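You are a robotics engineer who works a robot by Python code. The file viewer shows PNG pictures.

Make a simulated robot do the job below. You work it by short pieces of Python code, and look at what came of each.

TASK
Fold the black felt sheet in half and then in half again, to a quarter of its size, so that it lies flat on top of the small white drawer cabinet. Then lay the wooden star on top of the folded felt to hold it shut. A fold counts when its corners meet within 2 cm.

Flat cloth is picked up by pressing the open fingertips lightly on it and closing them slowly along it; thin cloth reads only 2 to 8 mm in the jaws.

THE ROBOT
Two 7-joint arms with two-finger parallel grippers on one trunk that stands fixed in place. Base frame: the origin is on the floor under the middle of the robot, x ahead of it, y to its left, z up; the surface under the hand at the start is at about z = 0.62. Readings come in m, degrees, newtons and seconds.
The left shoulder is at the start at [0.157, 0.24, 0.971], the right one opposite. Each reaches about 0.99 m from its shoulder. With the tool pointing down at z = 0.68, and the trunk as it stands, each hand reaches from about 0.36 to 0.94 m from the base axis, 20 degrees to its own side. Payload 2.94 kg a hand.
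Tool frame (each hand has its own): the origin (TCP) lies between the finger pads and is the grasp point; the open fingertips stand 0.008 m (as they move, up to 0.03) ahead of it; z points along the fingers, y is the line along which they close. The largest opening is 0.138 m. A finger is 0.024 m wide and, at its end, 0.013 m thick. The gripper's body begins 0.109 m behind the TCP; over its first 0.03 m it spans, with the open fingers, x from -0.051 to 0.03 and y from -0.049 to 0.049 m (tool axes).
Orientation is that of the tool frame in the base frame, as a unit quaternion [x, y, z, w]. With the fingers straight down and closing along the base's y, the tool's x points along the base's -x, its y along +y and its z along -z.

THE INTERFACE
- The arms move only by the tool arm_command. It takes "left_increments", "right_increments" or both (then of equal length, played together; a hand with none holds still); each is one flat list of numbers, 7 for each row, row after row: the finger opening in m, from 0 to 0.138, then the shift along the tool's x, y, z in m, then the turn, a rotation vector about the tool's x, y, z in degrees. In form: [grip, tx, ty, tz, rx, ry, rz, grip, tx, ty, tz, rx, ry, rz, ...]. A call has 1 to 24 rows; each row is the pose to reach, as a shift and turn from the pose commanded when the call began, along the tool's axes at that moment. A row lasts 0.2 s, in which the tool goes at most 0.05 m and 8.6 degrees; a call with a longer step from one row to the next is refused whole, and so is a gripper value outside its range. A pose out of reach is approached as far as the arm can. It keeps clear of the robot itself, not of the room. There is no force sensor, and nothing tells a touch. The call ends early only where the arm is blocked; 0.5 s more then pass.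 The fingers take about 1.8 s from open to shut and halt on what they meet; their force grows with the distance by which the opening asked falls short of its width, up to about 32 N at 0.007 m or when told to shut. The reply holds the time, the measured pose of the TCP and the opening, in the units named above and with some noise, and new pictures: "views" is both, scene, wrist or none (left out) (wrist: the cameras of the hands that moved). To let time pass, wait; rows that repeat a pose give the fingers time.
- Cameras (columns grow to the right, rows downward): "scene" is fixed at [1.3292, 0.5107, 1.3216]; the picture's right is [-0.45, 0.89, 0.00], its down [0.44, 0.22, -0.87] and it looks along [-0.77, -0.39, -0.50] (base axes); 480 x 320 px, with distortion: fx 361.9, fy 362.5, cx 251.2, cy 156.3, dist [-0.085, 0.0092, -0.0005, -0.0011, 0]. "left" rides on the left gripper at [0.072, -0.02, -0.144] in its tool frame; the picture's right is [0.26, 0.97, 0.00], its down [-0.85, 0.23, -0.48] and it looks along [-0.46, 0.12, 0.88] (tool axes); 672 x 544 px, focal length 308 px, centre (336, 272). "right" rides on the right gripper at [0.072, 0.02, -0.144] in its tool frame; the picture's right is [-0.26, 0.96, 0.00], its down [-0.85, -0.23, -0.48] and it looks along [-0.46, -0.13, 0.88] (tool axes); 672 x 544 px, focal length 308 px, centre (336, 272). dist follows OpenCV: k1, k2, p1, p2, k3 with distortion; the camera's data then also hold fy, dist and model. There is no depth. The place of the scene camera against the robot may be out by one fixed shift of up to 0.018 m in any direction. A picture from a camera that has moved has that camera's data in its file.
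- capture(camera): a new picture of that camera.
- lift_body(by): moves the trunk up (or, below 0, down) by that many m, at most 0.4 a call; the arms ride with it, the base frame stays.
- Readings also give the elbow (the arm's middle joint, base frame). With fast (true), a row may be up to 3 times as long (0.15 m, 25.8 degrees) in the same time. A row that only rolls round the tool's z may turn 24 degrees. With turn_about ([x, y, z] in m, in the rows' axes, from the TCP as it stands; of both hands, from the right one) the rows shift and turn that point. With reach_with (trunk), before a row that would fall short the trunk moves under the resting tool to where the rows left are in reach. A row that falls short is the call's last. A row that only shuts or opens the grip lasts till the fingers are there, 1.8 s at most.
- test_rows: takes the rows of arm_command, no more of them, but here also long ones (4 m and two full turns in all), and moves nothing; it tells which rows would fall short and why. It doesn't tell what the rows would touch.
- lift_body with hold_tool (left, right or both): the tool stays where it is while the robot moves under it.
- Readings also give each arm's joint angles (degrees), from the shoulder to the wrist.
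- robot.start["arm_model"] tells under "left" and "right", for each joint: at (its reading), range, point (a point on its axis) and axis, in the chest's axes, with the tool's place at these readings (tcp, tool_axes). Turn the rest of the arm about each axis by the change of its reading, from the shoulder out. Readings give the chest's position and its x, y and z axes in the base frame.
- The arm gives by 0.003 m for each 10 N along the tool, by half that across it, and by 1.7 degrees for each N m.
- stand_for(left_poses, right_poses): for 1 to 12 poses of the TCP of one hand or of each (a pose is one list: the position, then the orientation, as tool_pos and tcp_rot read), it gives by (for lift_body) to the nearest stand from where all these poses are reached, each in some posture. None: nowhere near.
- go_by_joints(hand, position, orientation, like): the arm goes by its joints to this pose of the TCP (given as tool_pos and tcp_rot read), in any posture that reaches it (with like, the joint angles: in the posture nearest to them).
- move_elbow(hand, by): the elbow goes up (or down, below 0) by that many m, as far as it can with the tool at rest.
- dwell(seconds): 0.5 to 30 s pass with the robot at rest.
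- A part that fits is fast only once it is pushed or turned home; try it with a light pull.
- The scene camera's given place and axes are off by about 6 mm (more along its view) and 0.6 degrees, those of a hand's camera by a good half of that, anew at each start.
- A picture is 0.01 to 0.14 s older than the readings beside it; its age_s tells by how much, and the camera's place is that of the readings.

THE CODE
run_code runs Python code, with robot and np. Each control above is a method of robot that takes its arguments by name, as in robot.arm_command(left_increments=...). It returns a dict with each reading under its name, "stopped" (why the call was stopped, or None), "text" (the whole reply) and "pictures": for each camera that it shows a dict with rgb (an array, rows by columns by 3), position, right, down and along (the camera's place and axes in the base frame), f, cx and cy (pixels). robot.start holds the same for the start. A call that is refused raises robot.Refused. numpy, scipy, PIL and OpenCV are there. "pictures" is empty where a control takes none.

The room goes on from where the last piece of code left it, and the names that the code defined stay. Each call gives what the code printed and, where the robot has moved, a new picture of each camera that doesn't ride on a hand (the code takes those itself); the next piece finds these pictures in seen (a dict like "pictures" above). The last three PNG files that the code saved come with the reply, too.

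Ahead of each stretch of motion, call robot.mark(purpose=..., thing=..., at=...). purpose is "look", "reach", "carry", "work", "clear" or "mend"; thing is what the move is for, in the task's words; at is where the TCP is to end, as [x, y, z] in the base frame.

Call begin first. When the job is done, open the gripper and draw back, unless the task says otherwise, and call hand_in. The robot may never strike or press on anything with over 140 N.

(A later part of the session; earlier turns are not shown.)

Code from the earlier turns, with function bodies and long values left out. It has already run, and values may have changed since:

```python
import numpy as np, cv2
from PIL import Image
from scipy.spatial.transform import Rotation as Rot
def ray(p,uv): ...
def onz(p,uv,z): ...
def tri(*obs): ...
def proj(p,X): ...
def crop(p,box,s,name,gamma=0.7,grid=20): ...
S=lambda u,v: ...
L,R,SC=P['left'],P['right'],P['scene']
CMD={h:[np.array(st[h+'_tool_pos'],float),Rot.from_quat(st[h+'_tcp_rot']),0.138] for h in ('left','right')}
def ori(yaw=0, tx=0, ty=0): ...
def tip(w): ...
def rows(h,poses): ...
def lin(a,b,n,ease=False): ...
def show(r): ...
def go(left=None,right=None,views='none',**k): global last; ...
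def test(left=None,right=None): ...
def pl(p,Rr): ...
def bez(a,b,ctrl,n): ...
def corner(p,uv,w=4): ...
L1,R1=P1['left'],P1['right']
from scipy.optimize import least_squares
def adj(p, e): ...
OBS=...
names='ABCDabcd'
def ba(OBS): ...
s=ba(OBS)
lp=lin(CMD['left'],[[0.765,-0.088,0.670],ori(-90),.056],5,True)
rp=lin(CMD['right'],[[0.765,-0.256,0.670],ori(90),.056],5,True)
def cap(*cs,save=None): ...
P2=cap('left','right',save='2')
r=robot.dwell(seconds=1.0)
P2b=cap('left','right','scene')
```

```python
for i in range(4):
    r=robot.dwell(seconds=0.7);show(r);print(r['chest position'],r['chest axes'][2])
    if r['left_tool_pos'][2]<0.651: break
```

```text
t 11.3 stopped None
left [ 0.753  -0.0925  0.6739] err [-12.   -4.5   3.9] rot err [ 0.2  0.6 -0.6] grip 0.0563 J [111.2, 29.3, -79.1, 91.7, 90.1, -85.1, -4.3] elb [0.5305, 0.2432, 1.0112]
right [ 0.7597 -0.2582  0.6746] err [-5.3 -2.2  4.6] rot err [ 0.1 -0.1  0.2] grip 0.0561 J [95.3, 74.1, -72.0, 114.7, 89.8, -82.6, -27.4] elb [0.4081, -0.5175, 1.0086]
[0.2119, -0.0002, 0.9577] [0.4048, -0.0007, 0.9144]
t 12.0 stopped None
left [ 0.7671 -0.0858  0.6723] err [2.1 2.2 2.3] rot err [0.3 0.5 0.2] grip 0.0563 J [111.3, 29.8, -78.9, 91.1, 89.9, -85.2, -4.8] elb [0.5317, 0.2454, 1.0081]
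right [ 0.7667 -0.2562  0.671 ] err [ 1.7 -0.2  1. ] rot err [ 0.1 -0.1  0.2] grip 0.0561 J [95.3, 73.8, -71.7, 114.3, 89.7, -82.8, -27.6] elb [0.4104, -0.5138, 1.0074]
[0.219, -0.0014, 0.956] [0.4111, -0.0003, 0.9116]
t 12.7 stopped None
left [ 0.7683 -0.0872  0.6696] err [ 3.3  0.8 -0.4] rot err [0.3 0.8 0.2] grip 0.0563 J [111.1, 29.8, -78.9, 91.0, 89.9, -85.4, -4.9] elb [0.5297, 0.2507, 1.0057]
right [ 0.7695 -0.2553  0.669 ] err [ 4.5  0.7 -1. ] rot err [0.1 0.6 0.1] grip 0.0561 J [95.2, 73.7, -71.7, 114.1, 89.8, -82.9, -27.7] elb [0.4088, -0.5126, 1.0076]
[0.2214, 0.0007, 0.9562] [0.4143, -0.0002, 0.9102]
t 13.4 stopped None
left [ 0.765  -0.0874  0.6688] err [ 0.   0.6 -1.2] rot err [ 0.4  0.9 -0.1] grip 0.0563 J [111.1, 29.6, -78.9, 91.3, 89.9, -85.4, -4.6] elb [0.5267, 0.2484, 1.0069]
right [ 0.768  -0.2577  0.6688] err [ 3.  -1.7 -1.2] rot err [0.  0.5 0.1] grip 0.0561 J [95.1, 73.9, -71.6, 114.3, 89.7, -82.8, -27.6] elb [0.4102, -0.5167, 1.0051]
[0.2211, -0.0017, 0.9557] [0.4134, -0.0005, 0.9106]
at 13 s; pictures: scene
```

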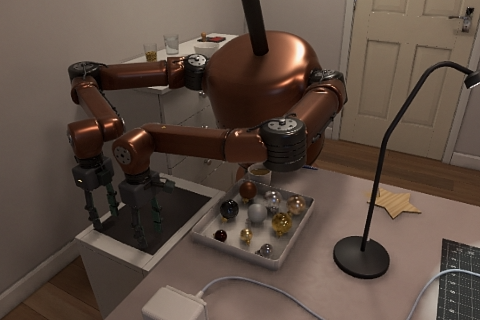

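```python
for i in range(3):
    r=robot.dwell(seconds=0.9);show(r);print(r['chest position'],r['chest axes'][2])
P3=cap('left','right',save='3')
```

```text
t 14.3 stopped None
left [ 0.7656 -0.0875  0.67  ] err [0.6 0.5 0. ] rot err [ 0.5  0.6 -0.1] grip 0.0563 J [111.1, 29.6, -78.8, 91.3, 89.8, -85.4, -4.6] elb [0.5267, 0.2484, 1.0069]
right [ 0.766  -0.2568  0.6699] err [ 1.  -0.8 -0.1] rot err [0.  0.5 0.1] grip 0.0561 J [95.1, 74.0, -71.6, 114.6, 89.7, -82.8, -27.5] elb [0.4102, -0.5167, 1.0051]
[0.2205, -0.0009, 0.9564] [0.4127, -0.0005, 0.9109]
t 15.2 stopped None
left [ 0.7641 -0.0864  0.6695] err [-0.9  1.6 -0.5] rot err [ 0.5  0.6 -0.1] grip 0.0563 J [111.1, 29.6, -78.8, 91.5, 89.9, -85.5, -4.5] elb [0.5267, 0.2484, 1.0069]
right [ 0.7659 -0.2566  0.6699] err [ 0.9 -0.6 -0.1] rot err [0.  0.5 0.1] grip 0.0561 J [95.1, 73.9, -71.6, 114.5, 89.7, -82.8, -27.5] elb [0.4102, -0.5167, 1.0051]
[0.2202, -0.0008, 0.9565] [0.4124, -0.0004, 0.911]
t 16.1 stopped None
left [ 0.7641 -0.0865  0.6695] err [-0.9  1.5 -0.5] rot err [ 0.5  0.6 -0.1] grip 0.0563 J [111.1, 29.6, -78.8, 91.5, 89.9, -85.5, -4.5] elb [0.5267, 0.2484, 1.0069]
right [ 0.7659 -0.2566  0.6699] err [ 0.9 -0.6 -0.1] rot err [0.  0.5 0.1] grip 0.0561 J [95.1, 73.9, -71.6, 114.5, 89.7, -82.8, -27.5] elb [0.4102, -0.5167, 1.0051]
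[0.2202, -0.0008, 0.9565] [0.4124, -0.0004, 0.911]
at 16 s; pictures: scene, left3.png, right3.png
```

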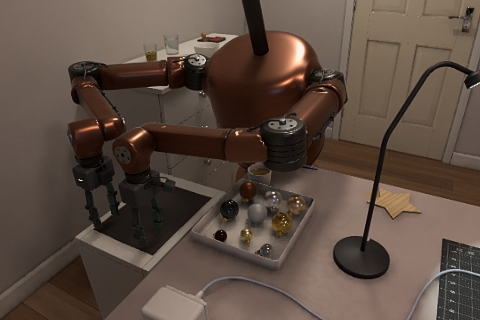

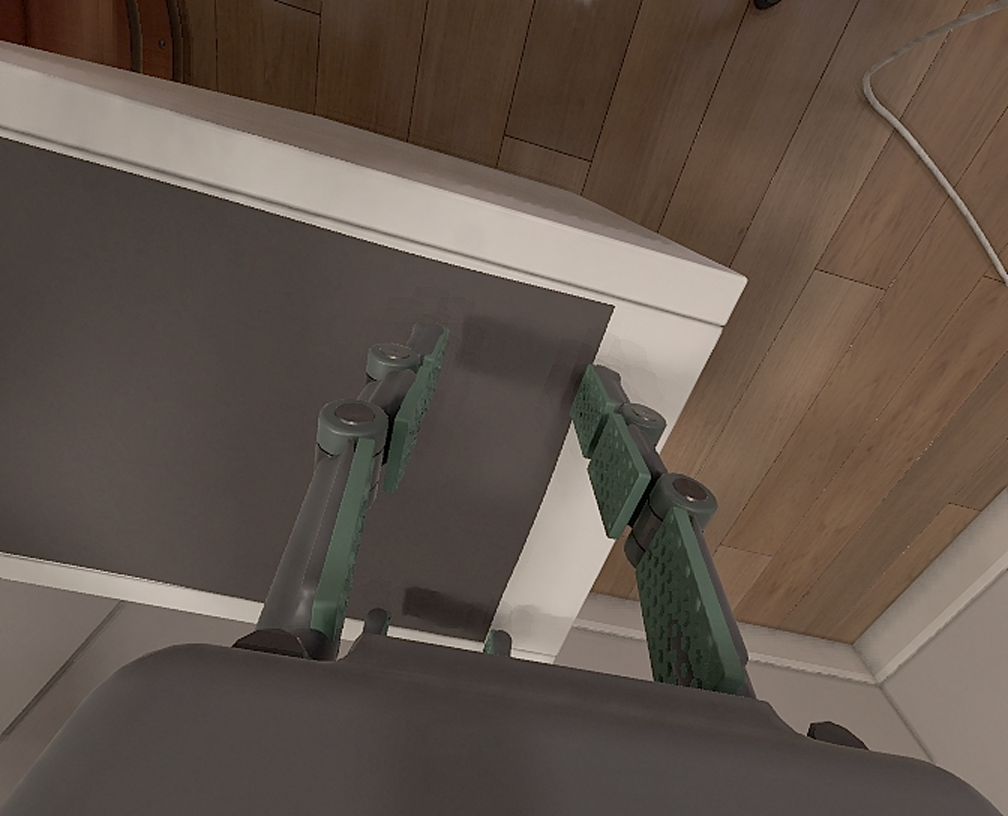

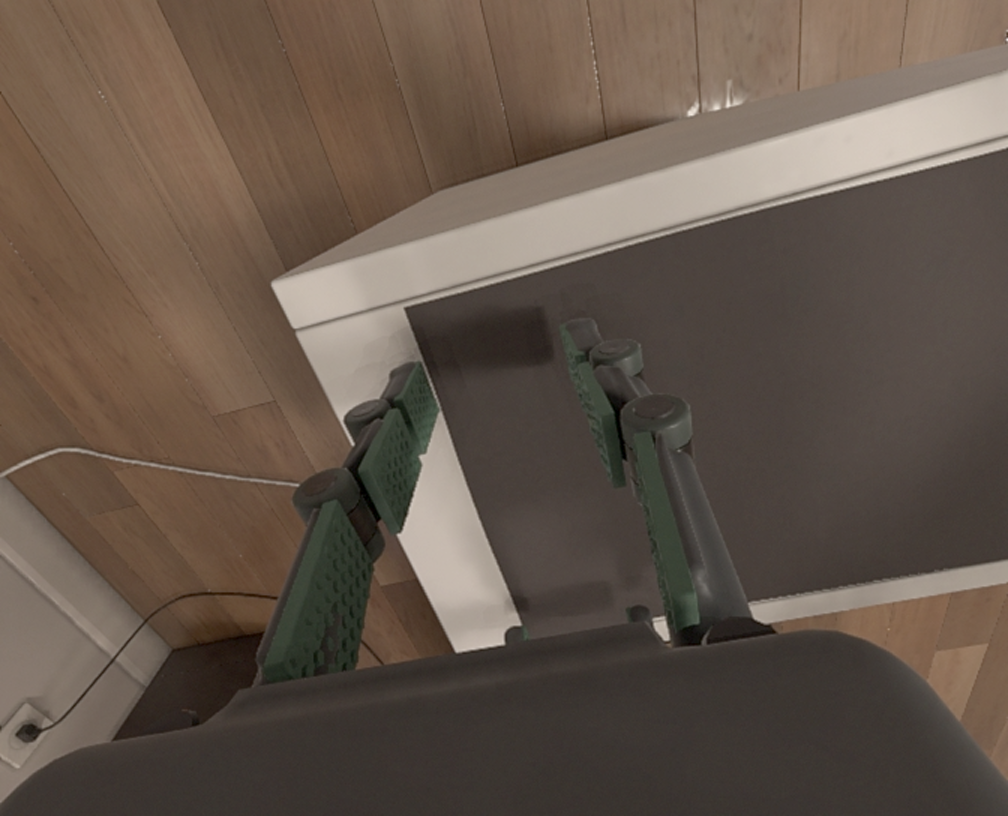

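```python
U=lambda u,v:((u+.5)/1.5-.5,(v+.5)/1.5-.5)
L3,R3=P3['left'],P3['right']
O2=[o for o in OBS if o[1] is not L1 and o[1] is not R1]
for c,p,n,uv in [('left',L3,'C',U(614,306)),('left',L3,'c',U(747,278)),('left',L3,'d',U(553,664)),('right',R3,'D',U(405,308)),('right',R3,'d',U(271,283))]:
    q=corner(p,uv,3);print(n,uv,q);O2.append((c,p,n,q))
s=ba(O2);print(s.fun[:2*len(O2)].round(1))
E={'left':s.x[0:6],'right':s.x[6:12],'scene':s.x[12:18]}
for c,p in P3.items():
    print(c,proj(adj(p,E[c]),[[.765+d,CMD[c][0][1]+e,.6697-tip(.056)] for d in(-.028,.028) for e in (-.012,.012)])*1.5)
```

```text
C (409.1666666666667, 203.83333333333334) [409.5695 203.5332]
c (497.8333333333333, 185.16666666666666) [498.1184 185.7954]
d (368.5, 442.5) [367.2209 442.3727]
D (269.8333333333333, 205.16666666666666) [268.6598 203.7088]
d (180.5, 188.5) [180.1286 188.4064]
cost 11.621952622410806 z 0.6130375360920901 +- 0.0019790777511730718
[[-0.0039 -0.0007 -0.0015 -0.0037  0.0021  0.0025]
 [ 0.0009 -0.002   0.0006 -0.0028  0.0043 -0.0003]
 [ 0.     -0.0099 -0.0024  0.006   0.0024  0.0034]]
[[ 0.4998 -0.2858]
 [ 0.5006 -0.0549]
 [ 0.8027 -0.0573]
 [ 0.8021 -0.2874]
 [ 0.4498 -0.3121]
 [ 0.4499 -0.0309]
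 [ 0.8543 -0.0317]
 [ 0.8537 -0.3113]]
[-0.   0.1 -0.2  0.3 -0.7 -0.   1.1  0.4  0.1 -0.1 -0.   0.  -0.8  0.3
  1.9 -0.  -0.3 -0.5  0.1 -0.1  0.9  0.8  0.2 -0.1  0.4 -0.1 -0.   0.
  0.1 -0.1 -0.3  0.  -0.3  0.1  0.  -0.   0.1 -0.2 -0.  -0.4 -1.2  0.8
 -0.1 -0.1 -0.2 -0.4]
left [[442.047  379.9643]
 [454.0958 326.2864]
 [569.6577 411.0192]
 [588.7273 360.9844]]
right [[566.2223 330.0077]
 [577.6073 384.0227]
 [429.2299 364.9061]
 [447.9978 415.1706]]
at 16 s; pictures: none, as the robot has not moved
```

```python
robot.mark(purpose='reach',thing='black felt sheet, far corners',at=[0.764,-0.256,0.643])
lp=lin(CMD['left'],[[0.765,-0.089,0.6435],ori(-90),.056],7,True)
rp=lin(CMD['right'],[[0.763,-0.255,0.6435],ori(90),.056],7,True)
r=go(lp,rp);print(r['chest position'])
P4=cap('left','right',save='4')
```

```text
t 20.1 stopped None
left [ 0.7571 -0.0933  0.652 ] err [-7.9 -4.3  8.5] rot err [ 0.2  0.1 -0.6] grip 0.0563 J [108.4, 25.5, -80.6, 81.9, 89.3, -83.1, -11.1] elb [0.5319, 0.2262, 0.9787]
right [ 0.7582 -0.2557  0.651 ] err [-4.8 -0.7  7.5] rot err [-0.1 -0.1  0.1] grip 0.0561 J [92.7, 68.6, -73.2, 106.4, 88.0, -81.7, -31.1] elb [0.4324, -0.4976, 0.9767]
[0.1735, -0.0001, 0.9558]
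at 20 s; pictures: scene, left4.png, right4.png
```

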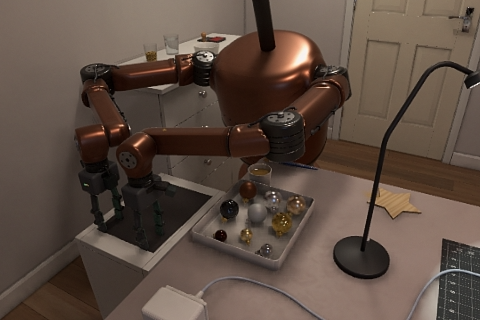

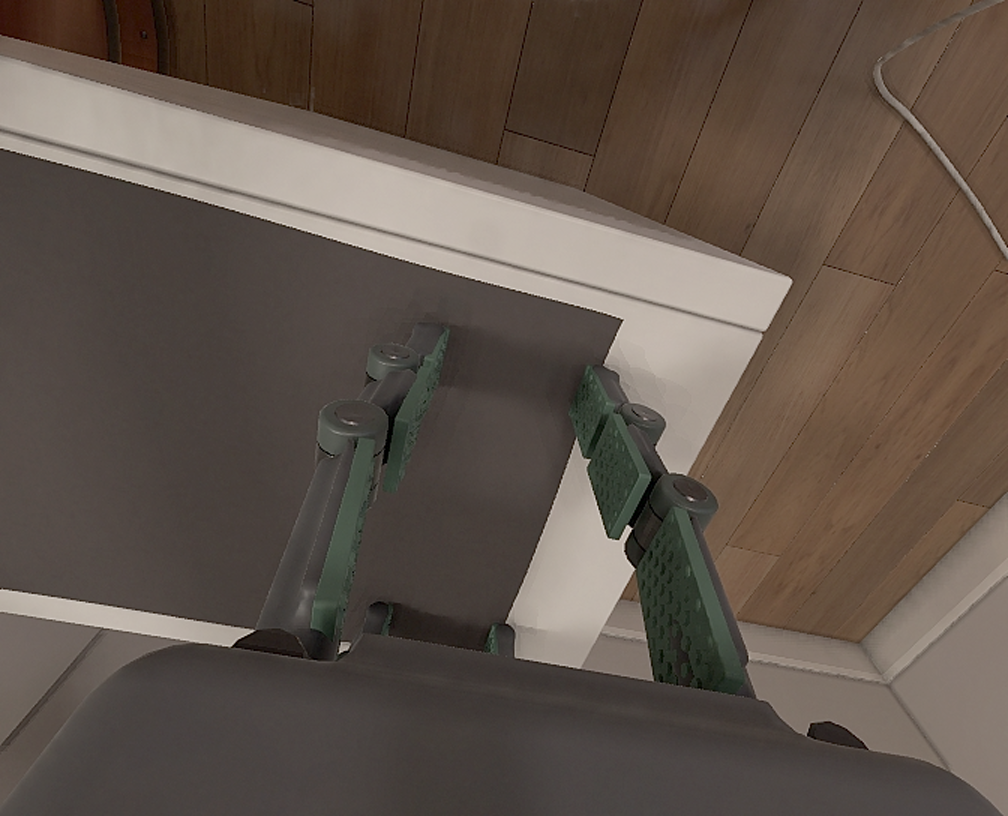

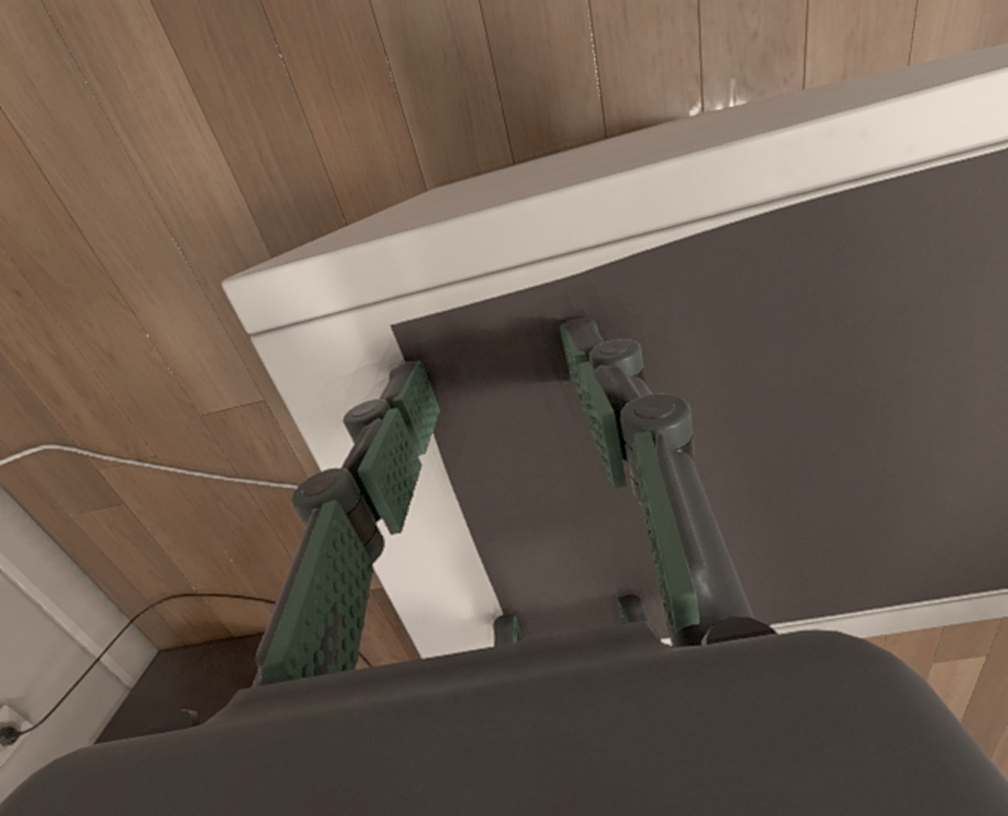

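```python
for i in range(3):
    r=robot.dwell(seconds=0.8);show(r);print(r['chest position'],r['chest axes'][2])
P4=cap('left','right',save='4')
```

```text
t 21.2 stopped None
left [ 0.7553 -0.093   0.651 ] err [-9.7 -4.   7.5] rot err [ 0.2  0.  -0.5] grip 0.0563 J [107.5, 23.6, -80.3, 76.9, 89.5, -83.2, -14.4] elb [0.532, 0.2161, 0.9663]
right [ 0.7562 -0.2492  0.6511] err [-6.8  5.8  7.6] rot err [-0.  -0.   1.3] grip 0.0561 J [93.2, 65.8, -74.6, 102.0, 88.7, -81.4, -34.1] elb [0.4462, -0.4853, 0.9762]
[0.1557, -0.0008, 0.9545] [0.3506, -0.0001, 0.9365]
t 22.0 stopped None
left [ 0.7537 -0.0942  0.6508] err [-11.3  -5.2   7.3] rot err [-0.1 -0.1 -1.6] grip 0.0563 J [107.4, 22.0, -81.1, 72.7, 90.6, -82.4, -18.4] elb [0.5317, 0.2047, 0.9638]
right [ 0.7565 -0.2496  0.6511] err [-6.5  5.4  7.6] rot err [ 0.1 -0.1  1.5] grip 0.0561 J [93.0, 63.8, -74.9, 98.6, 89.0, -81.5, -36.0] elb [0.4518, -0.4733, 0.9703]
[0.1396, 0.0011, 0.9546] [0.3356, -0.0001, 0.942]
t 22.9 stopped None
left [ 0.7621 -0.0906  0.6511] err [-2.9 -1.6  7.6] rot err [-0.   0.  -0.5] grip 0.0563 J [106.8, 20.0, -80.7, 66.6, 91.0, -82.7, -21.6] elb [0.532, 0.1934, 0.9577]
right [ 0.7622 -0.2552  0.6501] err [-0.8 -0.2  6.6] rot err [ 0.2 -0.2  0.2] grip 0.0564 J [92.9, 61.8, -75.0, 93.5, 89.5, -81.6, -37.9] elb [0.458, -0.4665, 0.9634]
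[0.1271, -0.0017, 0.9552] [0.322, -0.0002, 0.9467]
at 23 s; pictures: scene, left4.png, right4.png
```

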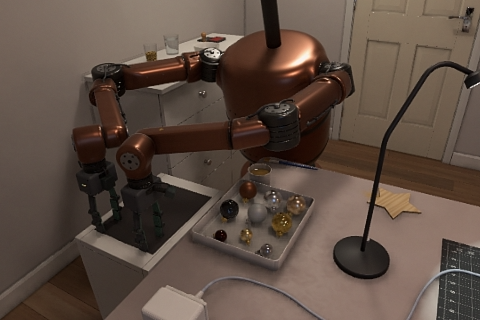

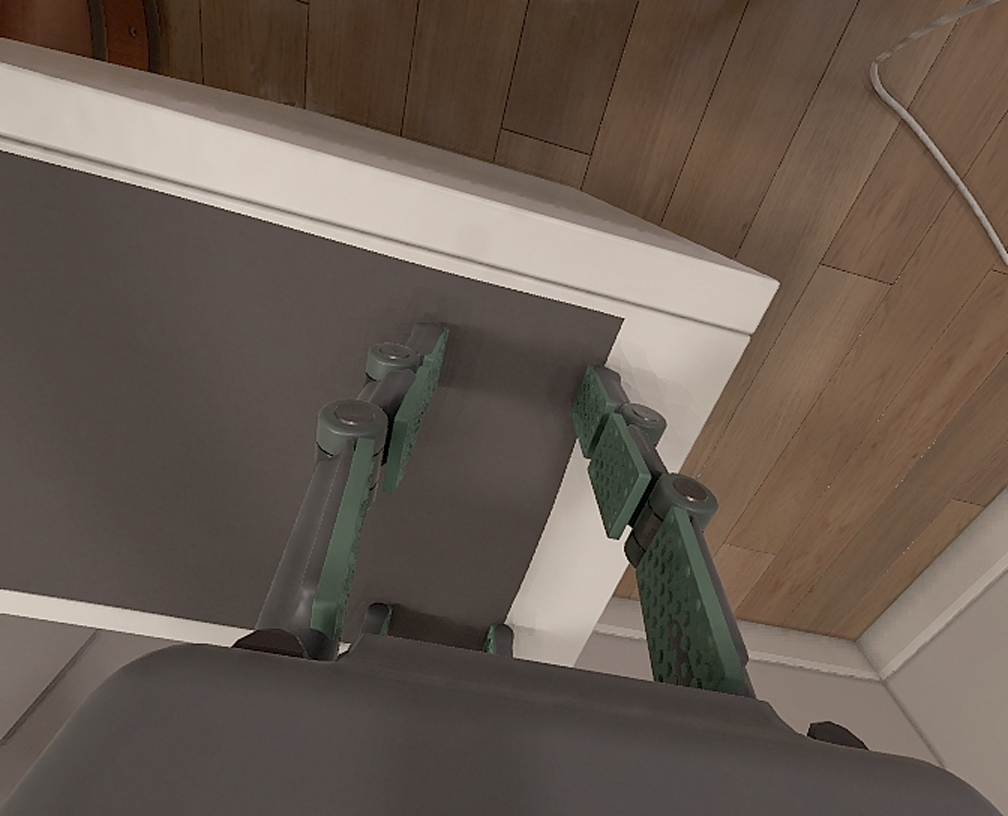

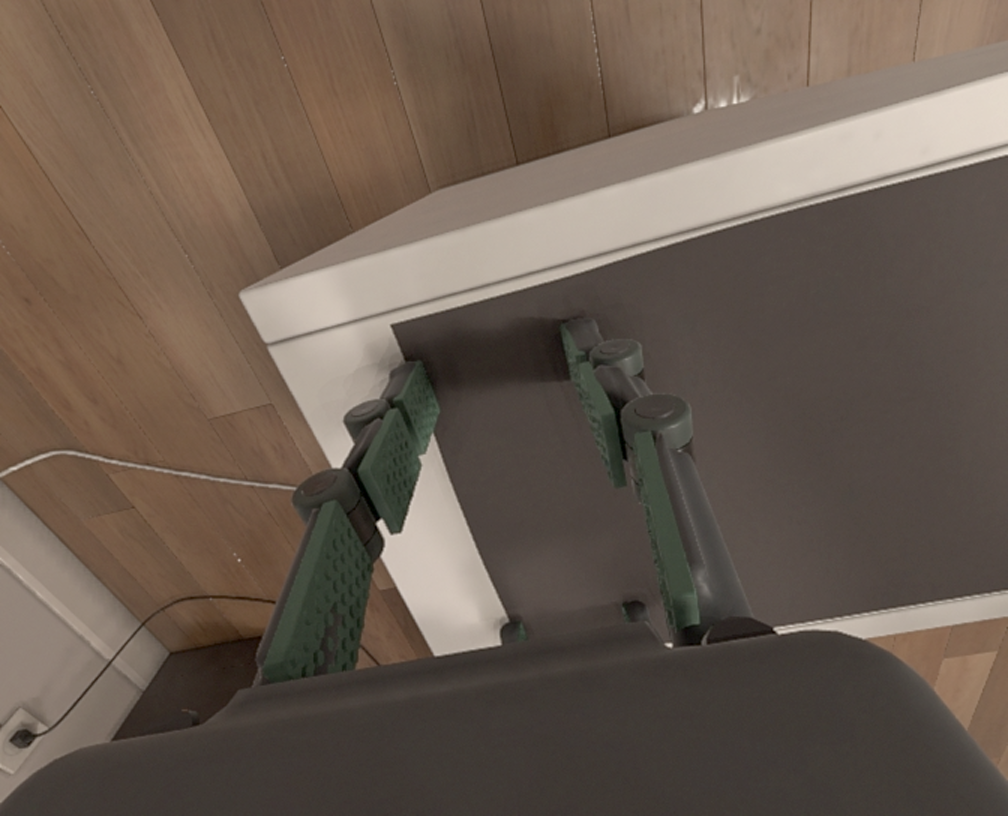

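```python
robot.mark(purpose='work',thing='pinch the far corners of the black felt sheet',at=[0.763,-0.255,0.652])
def pinch(c,w0,zc,n,wend=0.0,shift=(0,0)):
    o=[]
    for i in range(1,n+1):
        w=w0+(wend-w0)*i/n
        o.append([np.array([c[0][0]+shift[0]*i/n,c[0][1]+shift[1]*i/n,zc+tip(w)-tip(w0)]),c[1],w])
    return o
a=[[0.764,-0.090,0.6492],ori(-90),.056];b=[[0.763,-0.255,0.6492],ori(90),.056]
lp=lin(CMD['left'],a,3)+pinch(a,.056,0.6492,14)
rp=lin(CMD['right'],b,3)+pinch(b,.056,0.6492,14)
r=go(lp,rp);print(r['chest position'])
P5=cap('left','right',save='5')
```

```text
t 33.1 stopped None
left [ 0.7648 -0.0894  0.6511] err [ 0.8     0.6    -0.3898] rot err [ 0.4  0.9 -0.2] grip 0.0 J [109.9, 28.9, -79.7, 90.6, 88.7, -84.3, -4.9] elb [0.5283, 0.245, 0.998]
right [ 0.7647 -0.2549  0.6524] err [1.7    0.1    0.9102] rot err [-0.2  0.5  0. ] grip 0.0 J [93.6, 73.3, -72.3, 114.7, 87.9, -81.6, -27.0] elb [0.4115, -0.5151, 0.998]
[0.22, 0.0001, 0.956]
at 33 s; pictures: scene, left5.png, right5.png
```

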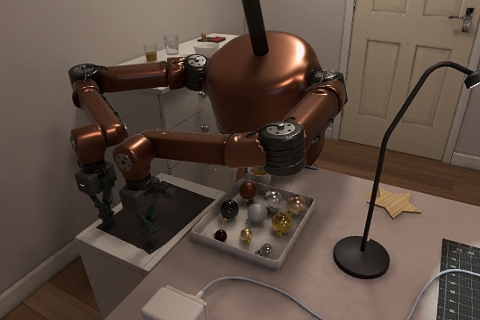

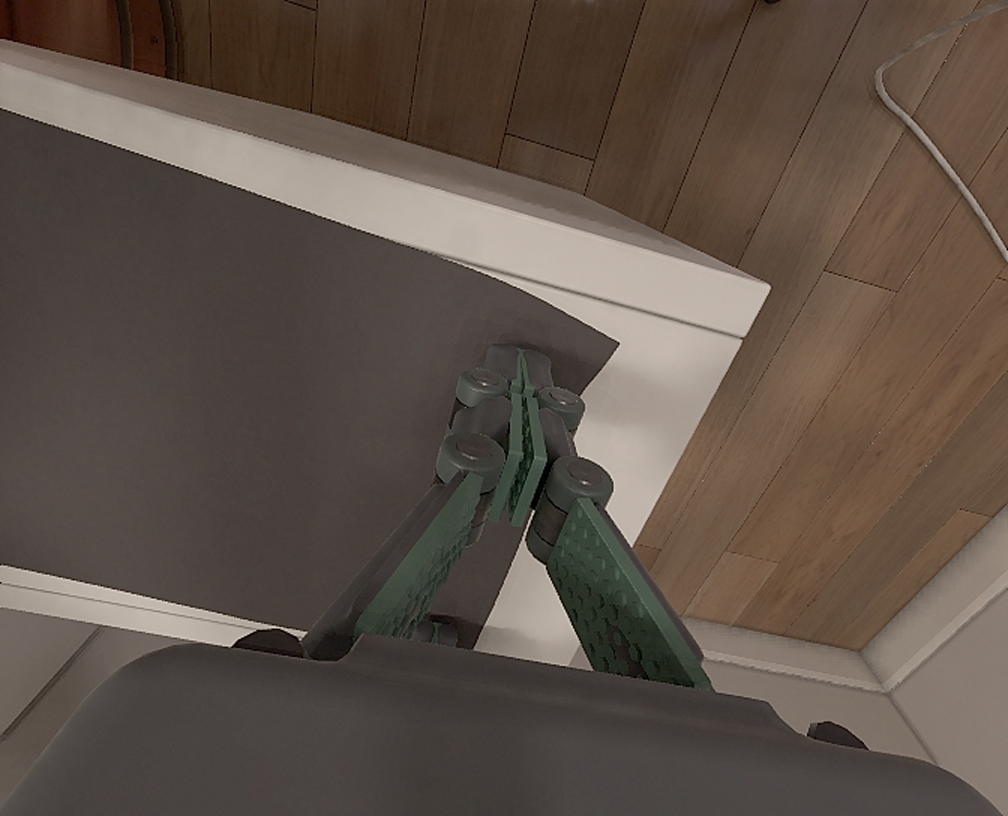

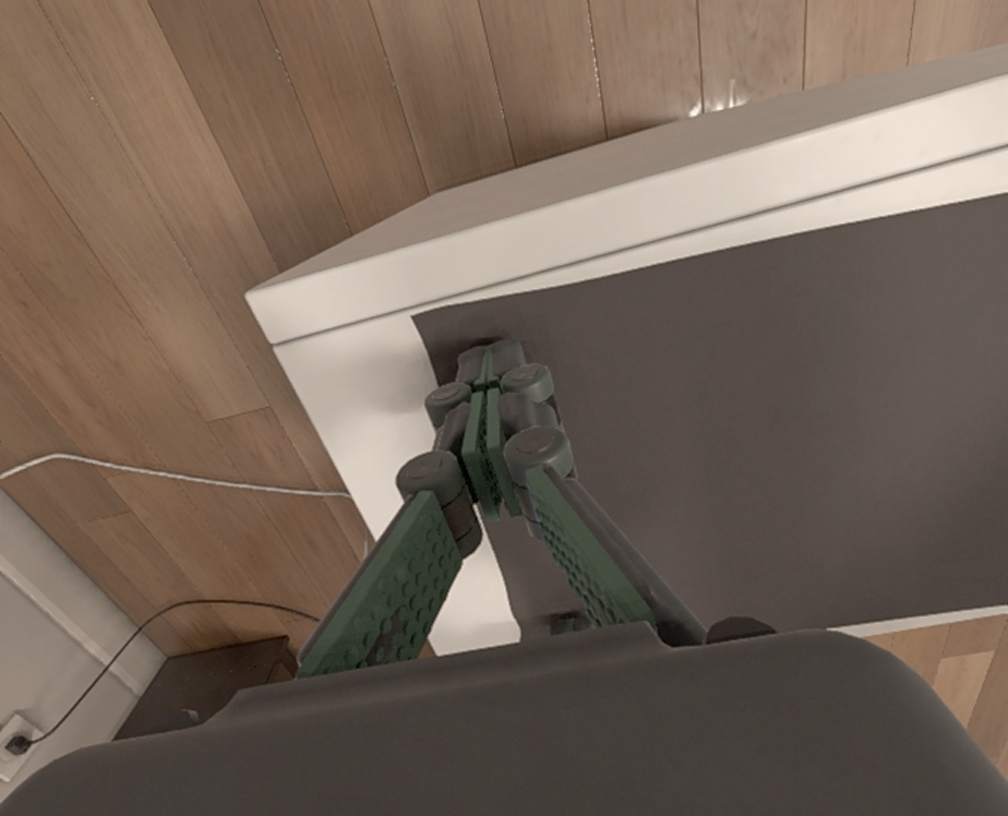

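```python
print(last['text'])
P5=cap('left','right','scene',save='5')
crop(P5['left'],(250,150,520,450),4,'a.png',gamma=.5)
crop(P5['right'],(180,150,450,450),4,'b.png',gamma=.5)
crop(P5['scene'],(60,150,240,290),7,'c.png',gamma=.5)
```

```text
clock: 33.1
left_tool_pos: [0.7648, -0.0894, 0.6511]
left_tcp_rot: [0.708, 0.706, -0.003, -0.008]
left_grip_width: 0.0
left_joint angles: [109.9, 28.9, -79.7, 90.6, 88.7, -84.3, -4.9]
left_elbow: [0.5283, 0.245, 0.998]
right_tool_pos: [0.7647, -0.2549, 0.6524]
right_tcp_rot: [0.707, -0.707, -0.002, 0.004]
right_grip_width: 0.0
right_joint angles: [93.6, 73.3, -72.3, 114.7, 87.9, -81.6, -27.0]
right_elbow: [0.4115, -0.5151, 0.998]
left joints allow a turn about the tool's z of: [140.0, -200.0]
right joints allow a turn about the tool's z of: [210.0, -130.0]
trunk travel left (down, up): [-0.125, 0.609]
chest position: [0.22, 0.0001, 0.956]
chest axes: [[0.9106, 0.0002, -0.4133], [0.0, 1.0, 0.0004], [0.4133, -0.0004, 0.9106]]
at 33 s; pictures: a.png, b.png, c.png
```

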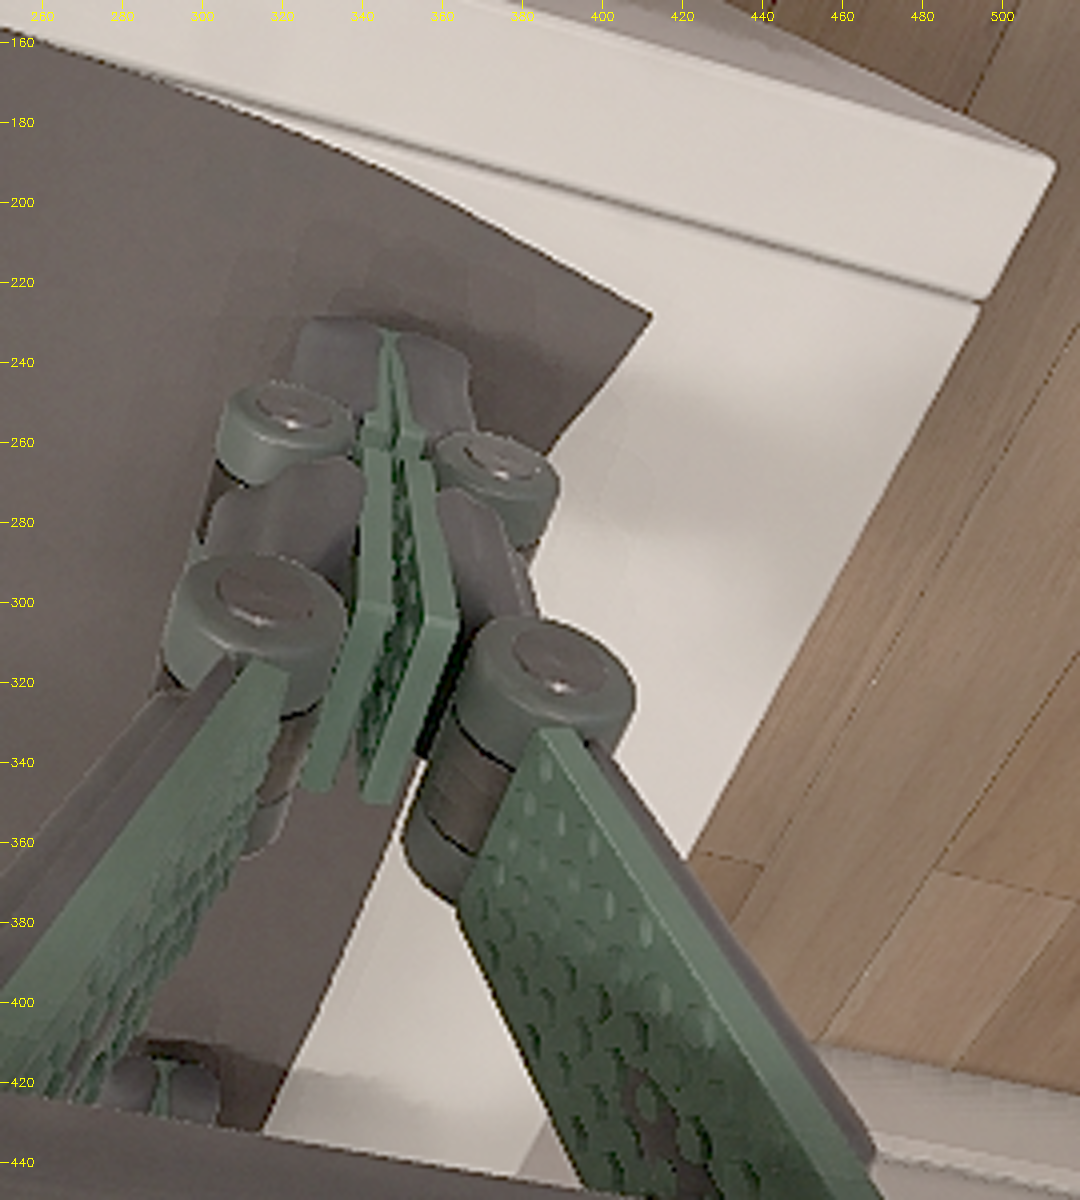

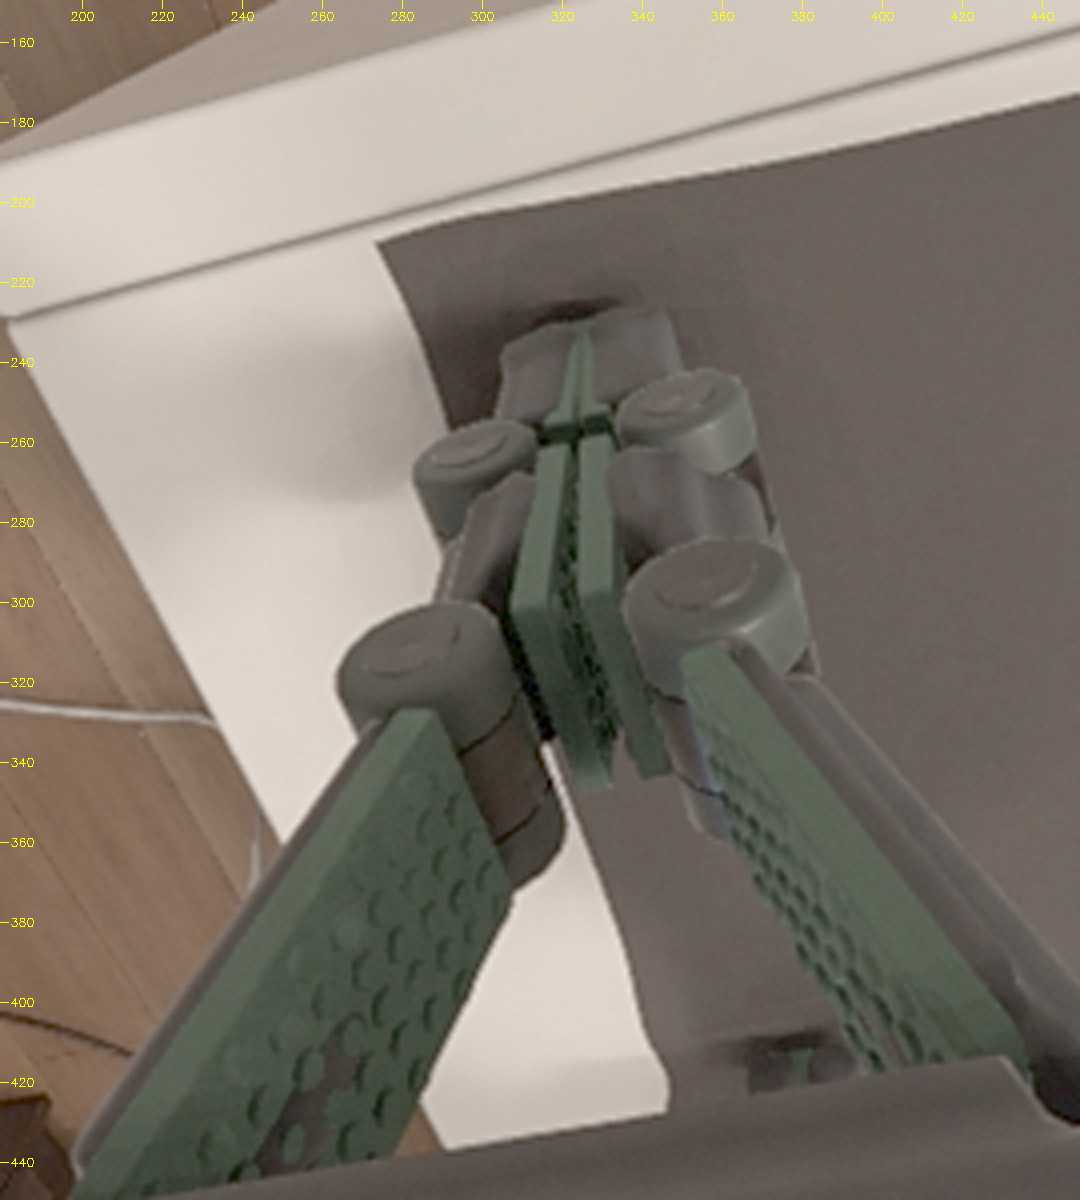

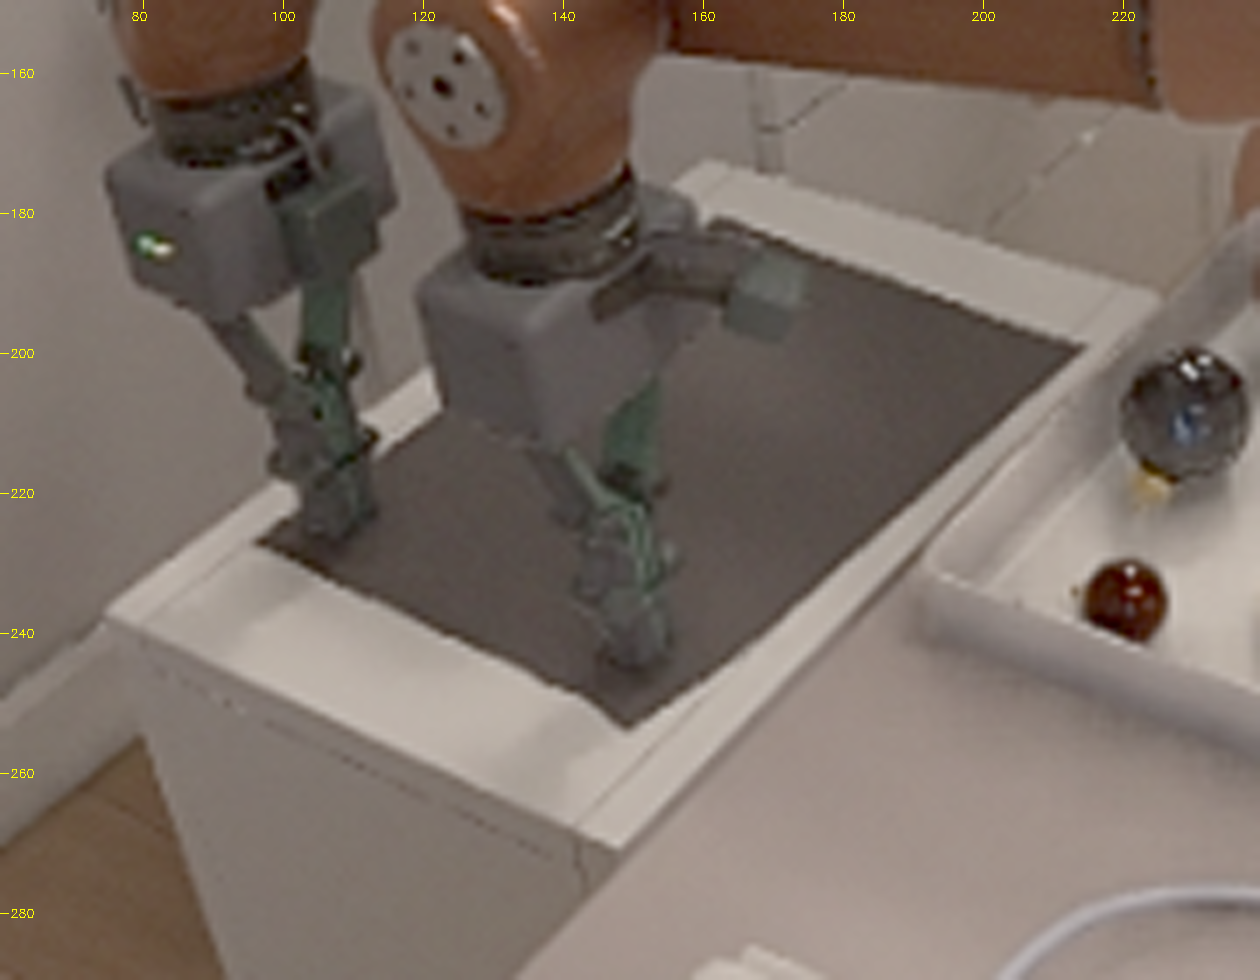

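```python
def g(p,box,s,gam=.45):
    x0,y0,x1,y1=box
    return cv2.resize((255*(p['rgb'][y0:y1,x0:x1]/255.)**gam).astype(np.uint8),None,fx=s,fy=s,interpolation=cv2.INTER_CUBIC)
Image.fromarray(np.vstack([g(p,(0,0,240,80),5) for p in (P4['left'],P5['left'],P3['left'])])).save('a.png')
Image.fromarray(np.hstack([g(p,(215,100,355,200),5) for p in (SC,P5['scene'])])).save('b.png')
print(P4['left']['position'],P5['left']['position'])
for z in (0.7,0.72):
    print([onz(adj(SC,E['scene']),S(*uv),z) for uv in [(800,472),(960,505),(1440,617),(313,958),(585,678)]])
```

```text
[ 0.7444 -0.0183  0.7949] [ 0.7482 -0.0167  0.7972]
[array([0.3076, 0.0574, 0.7   ]), array([0.2958, 0.2495, 0.7   ]), array([0.2897, 0.7424, 0.7   ]), array([1.054 , 0.0403, 0.7   ]), array([0.7293, 0.0406, 0.7   ])]
[array([0.3398, 0.0717, 0.72  ]), array([0.3285, 0.2577, 0.72  ]), array([0.3226, 0.735 , 0.72  ]), array([1.0626, 0.0552, 0.72  ]), array([0.7482, 0.0554, 0.72  ])]
at 33 s; pictures: a.png, b.png
```

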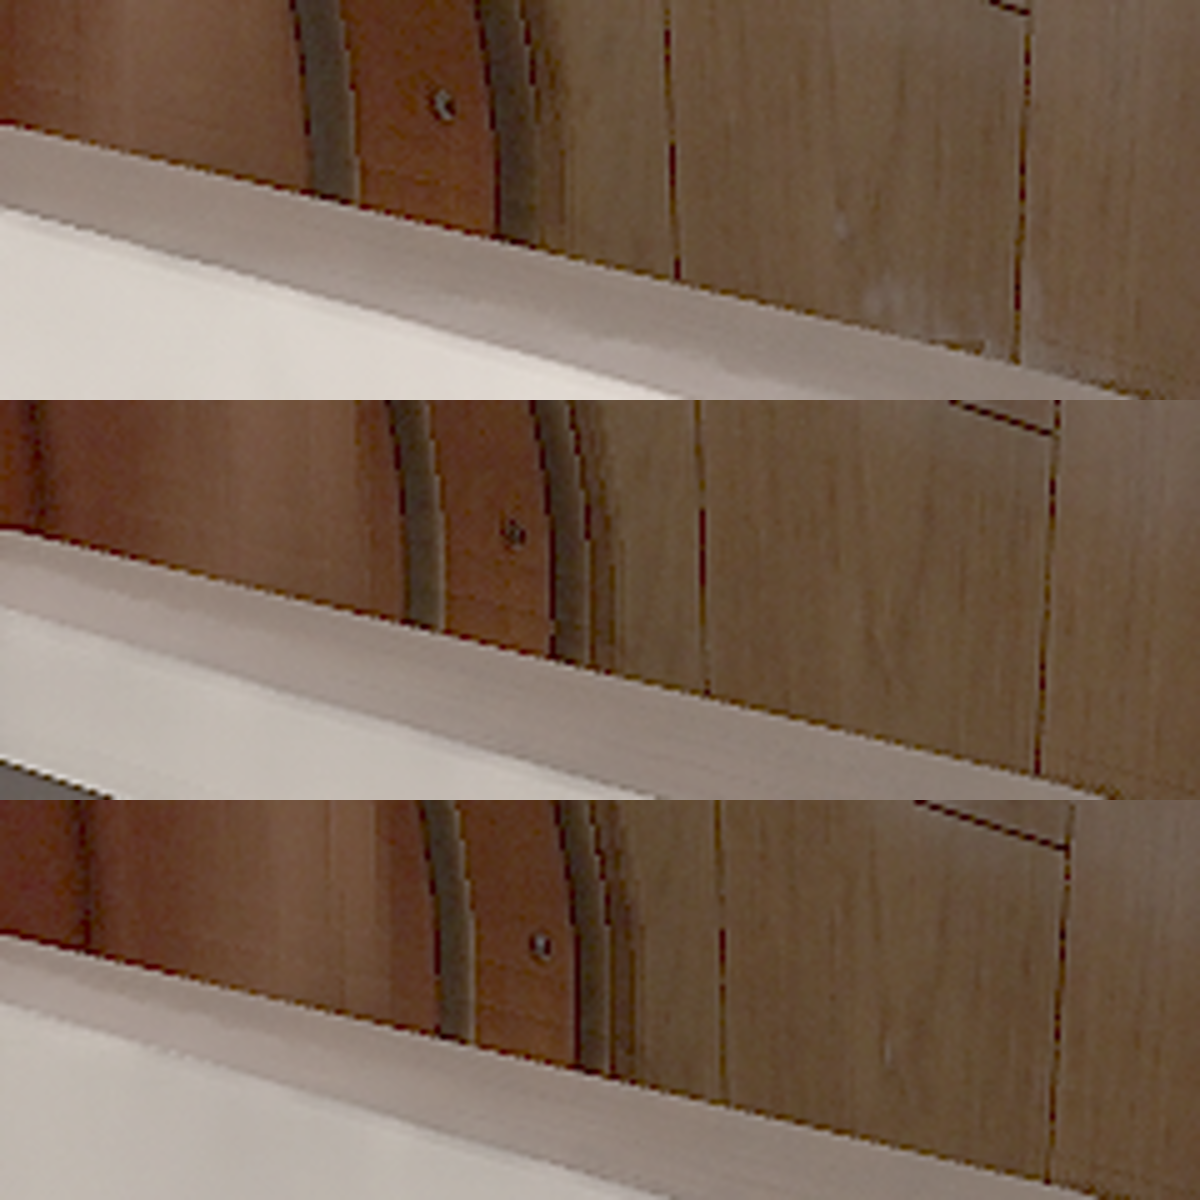

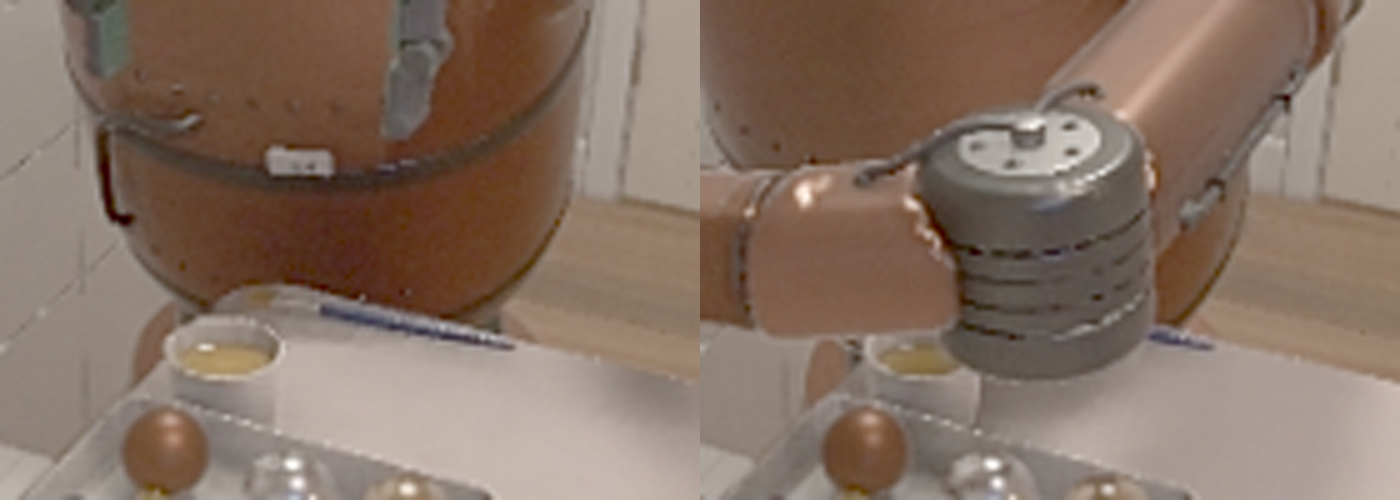

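```python
ZT=0.620
def topview(p,c,z=ZT,box=(0.42,0.88,-0.36,0.02),res=0.0005,gam=.5,grid=True):
    # picture up = +x, picture left = +y
    xs=np.arange(box[1],box[0],-res);ys=np.arange(box[3],box[2],-res)
    X,Y=np.meshgrid(xs,ys,indexing='ij')
    q=adj(p,E[c]);W=np.stack([X.ravel(),Y.ravel(),np.full(X.size,z)],1)
    uv=proj(q,W);uv[(W-q['position'])@q['along']<0.02]=-10
    uv=uv.reshape(*X.shape,2).astype(np.float32)
    im=cv2.remap((255*(p['rgb']/255.)**gam).astype(np.uint8),uv[...,0],uv[...,1],cv2.INTER_CUBIC)
    if grid:
        ov=im.copy()
        for x in np.arange(np.ceil(box[0]/.05)*.05,box[1],.05):
            i=int(round((box[1]-x)/res));cv2.line(ov,(0,i),(im.shape[1],i),(0,255,255),1);cv2.putText(im,'%.2f'%x,(2,i-3),0,.45,(255,255,0),1)
        for y in np.arange(np.ceil(box[2]/.05)*.05,box[3],.05):
            j=int(round((box[3]-y)/res));cv2.line(ov,(j,0),(j,im.shape[0]),(0,255,255),1);cv2.putText(im,'%.2f'%y,(j+2,14),0,.45,(255,255,0),1)
        im=cv2.addWeighted(im,.75,ov,.25,0)
    return im
Image.fromarray(np.hstack([topview(P5[c],c,z=.615,res=.0007) for c in ('left','right','scene')])).save('a.png')
A=lambda P,c:adj(P[c],E[c])
print('C',tri((A(P5,'left'),(412.5,228)),(A(P5,'scene'),(149.2,253.3))))
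print('D',tri((A(P5,'right'),(273.5,210)),(A(P5,'scene'),(96,227))))
```

```text
C (array([ 0.8045, -0.0679,  0.6165]), [0.0005, 0.0005])
D (array([ 0.7928, -0.2864,  0.6155]), [0.0002, 0.0002])
at 33 s; pictures: a.png
```

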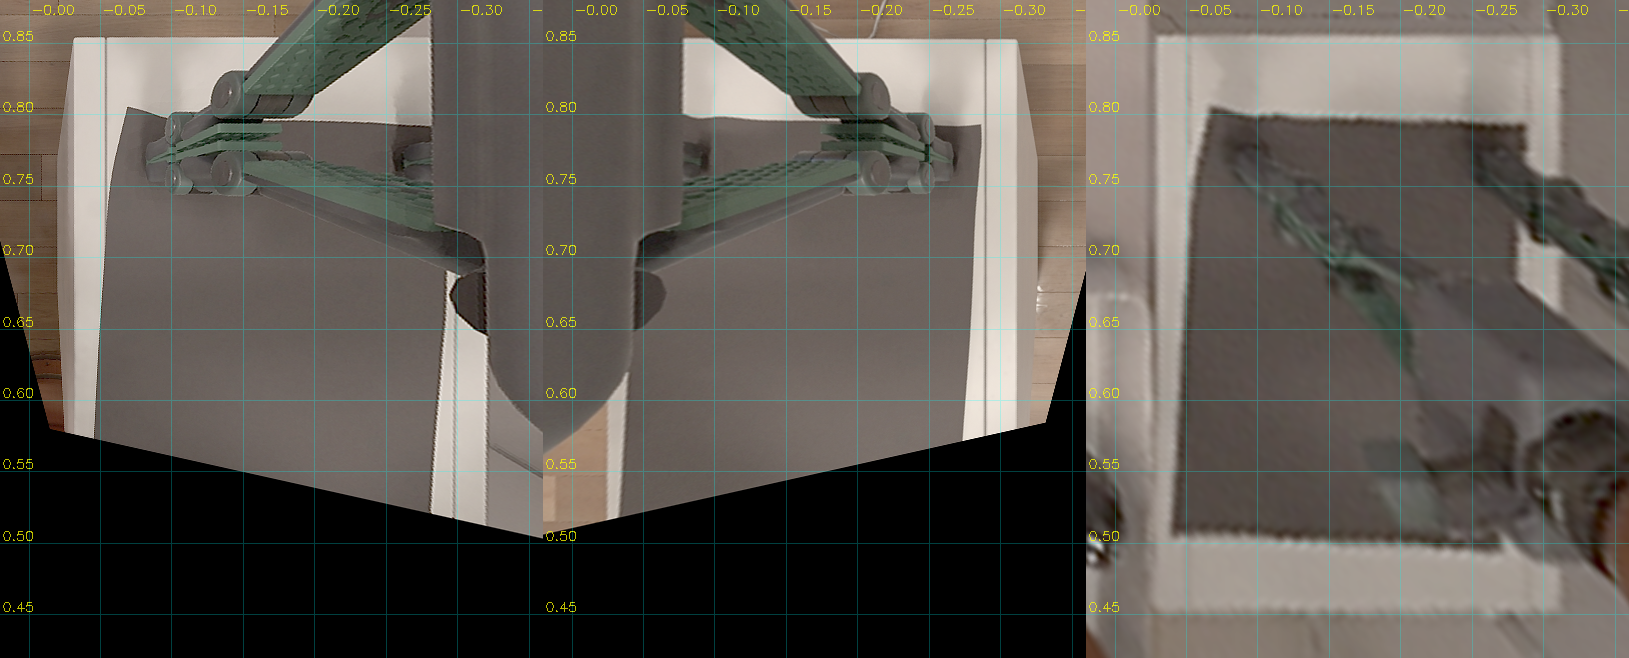

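```python
sc=adj(SC,E['scene']);l0=adj(L,E['left'])
Cc=lambda u,v:(340+(u+.5)/8-.5,160+(v+.5)/8-.5)
print(tri((l0,(610,162.5)),(sc,Cc(426,467))),tri((l0,(576.5,106.7)),(sc,Cc(218,333))),tri((l0,(643.7,20.7)),(sc,Cc(312,220))),tri((l0,(610.3,122.7)),(sc,Cc(360,378))),tri((l0,(647.5,129.5)),(sc,Cc(502,408))))
for z in (0.72,0.73):
    pts=np.array([onz(sc,Cc(*uv),z) for uv in [(426,467),(218,333),(312,220),(562,262),(652,420)]]);print(pts,pts.mean(0),np.linalg.norm(pts-pts.mean(0),axis=1))
b=tri((l0,(513,277)),(sc,S(1088,752)));print('lamp base',b)
b=b[0]
for phi in (45,70,90,110,130):
    n=np.array([-np.sin(np.radians(phi)),np.cos(np.radians(phi)),0]);o=[]
    for uv in [(1160,410),(1290,210),(1345,190),(1425,240)]:
        O,d=ray(sc,S(*uv));X=O+d*((b-O)@n)/(d@n);o.append((X.round(3),round(float((X-O)@sc['along']),2)))
    print(phi,o)
crop(SC,(370,40,480,160),9,'a.png',grid=10)
```

```text
(array([0.5153, 0.5133, 0.7406]), [0.0018, 0.0018]) (array([0.4715, 0.4362, 0.7395]), [0.0005, 0.0005]) (array([0.3849, 0.4543, 0.7393]), [0.0012, 0.0012]) (array([0.4758, 0.4853, 0.7396]), [0.0008, 0.0008]) (array([0.4711, 0.5321, 0.7399]), [0.0017, 0.0017])
[[0.4893 0.5122 0.72  ]
 [0.444  0.4335 0.72  ]
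 [0.3561 0.4517 0.72  ]
 [0.3432 0.5417 0.72  ]
 [0.429  0.5803 0.72  ]] [0.4123 0.5039 0.72  ] [0.0774 0.0772 0.0767 0.0788 0.0782]
[[0.503  0.5121 0.73  ]
 [0.4584 0.4347 0.73  ]
 [0.372  0.4527 0.73  ]
 [0.3593 0.5412 0.73  ]
 [0.4437 0.5791 0.73  ]] [0.4273 0.504  0.73  ] [0.0762 0.0759 0.0754 0.0775 0.077 ]
lamp base (array([0.6884, 0.4676, 0.7589]), [0.0019, 0.0019])
45 [(array([0.688, 0.467, 1.04 ]), 0.66), (array([0.735, 0.514, 1.183]), 0.53), (array([0.757, 0.536, 1.202]), 0.5), (array([0.792, 0.572, 1.193]), 0.46)]
70 [(array([0.688, 0.467, 1.04 ]), 0.66), (array([0.705, 0.514, 1.176]), 0.56), (array([0.714, 0.538, 1.192]), 0.53), (array([0.729, 0.579, 1.177]), 0.51)]
90 [(array([0.688, 0.467, 1.04 ]), 0.66), (array([0.688, 0.514, 1.172]), 0.57), (array([0.688, 0.539, 1.186]), 0.56), (array([0.688, 0.584, 1.166]), 0.55)]
110 [(array([0.689, 0.467, 1.04 ]), 0.66), (array([0.671, 0.515, 1.167]), 0.59), (array([0.662, 0.541, 1.18 ]), 0.58), (array([0.644, 0.589, 1.155]), 0.59)]
130 [(array([0.689, 0.467, 1.04 ]), 0.66), (array([0.649, 0.515, 1.162]), 0.61), (array([0.626, 0.542, 1.172]), 0.61), (array([0.58 , 0.596, 1.138]), 0.64)]
at 33 s; pictures: a.png
```

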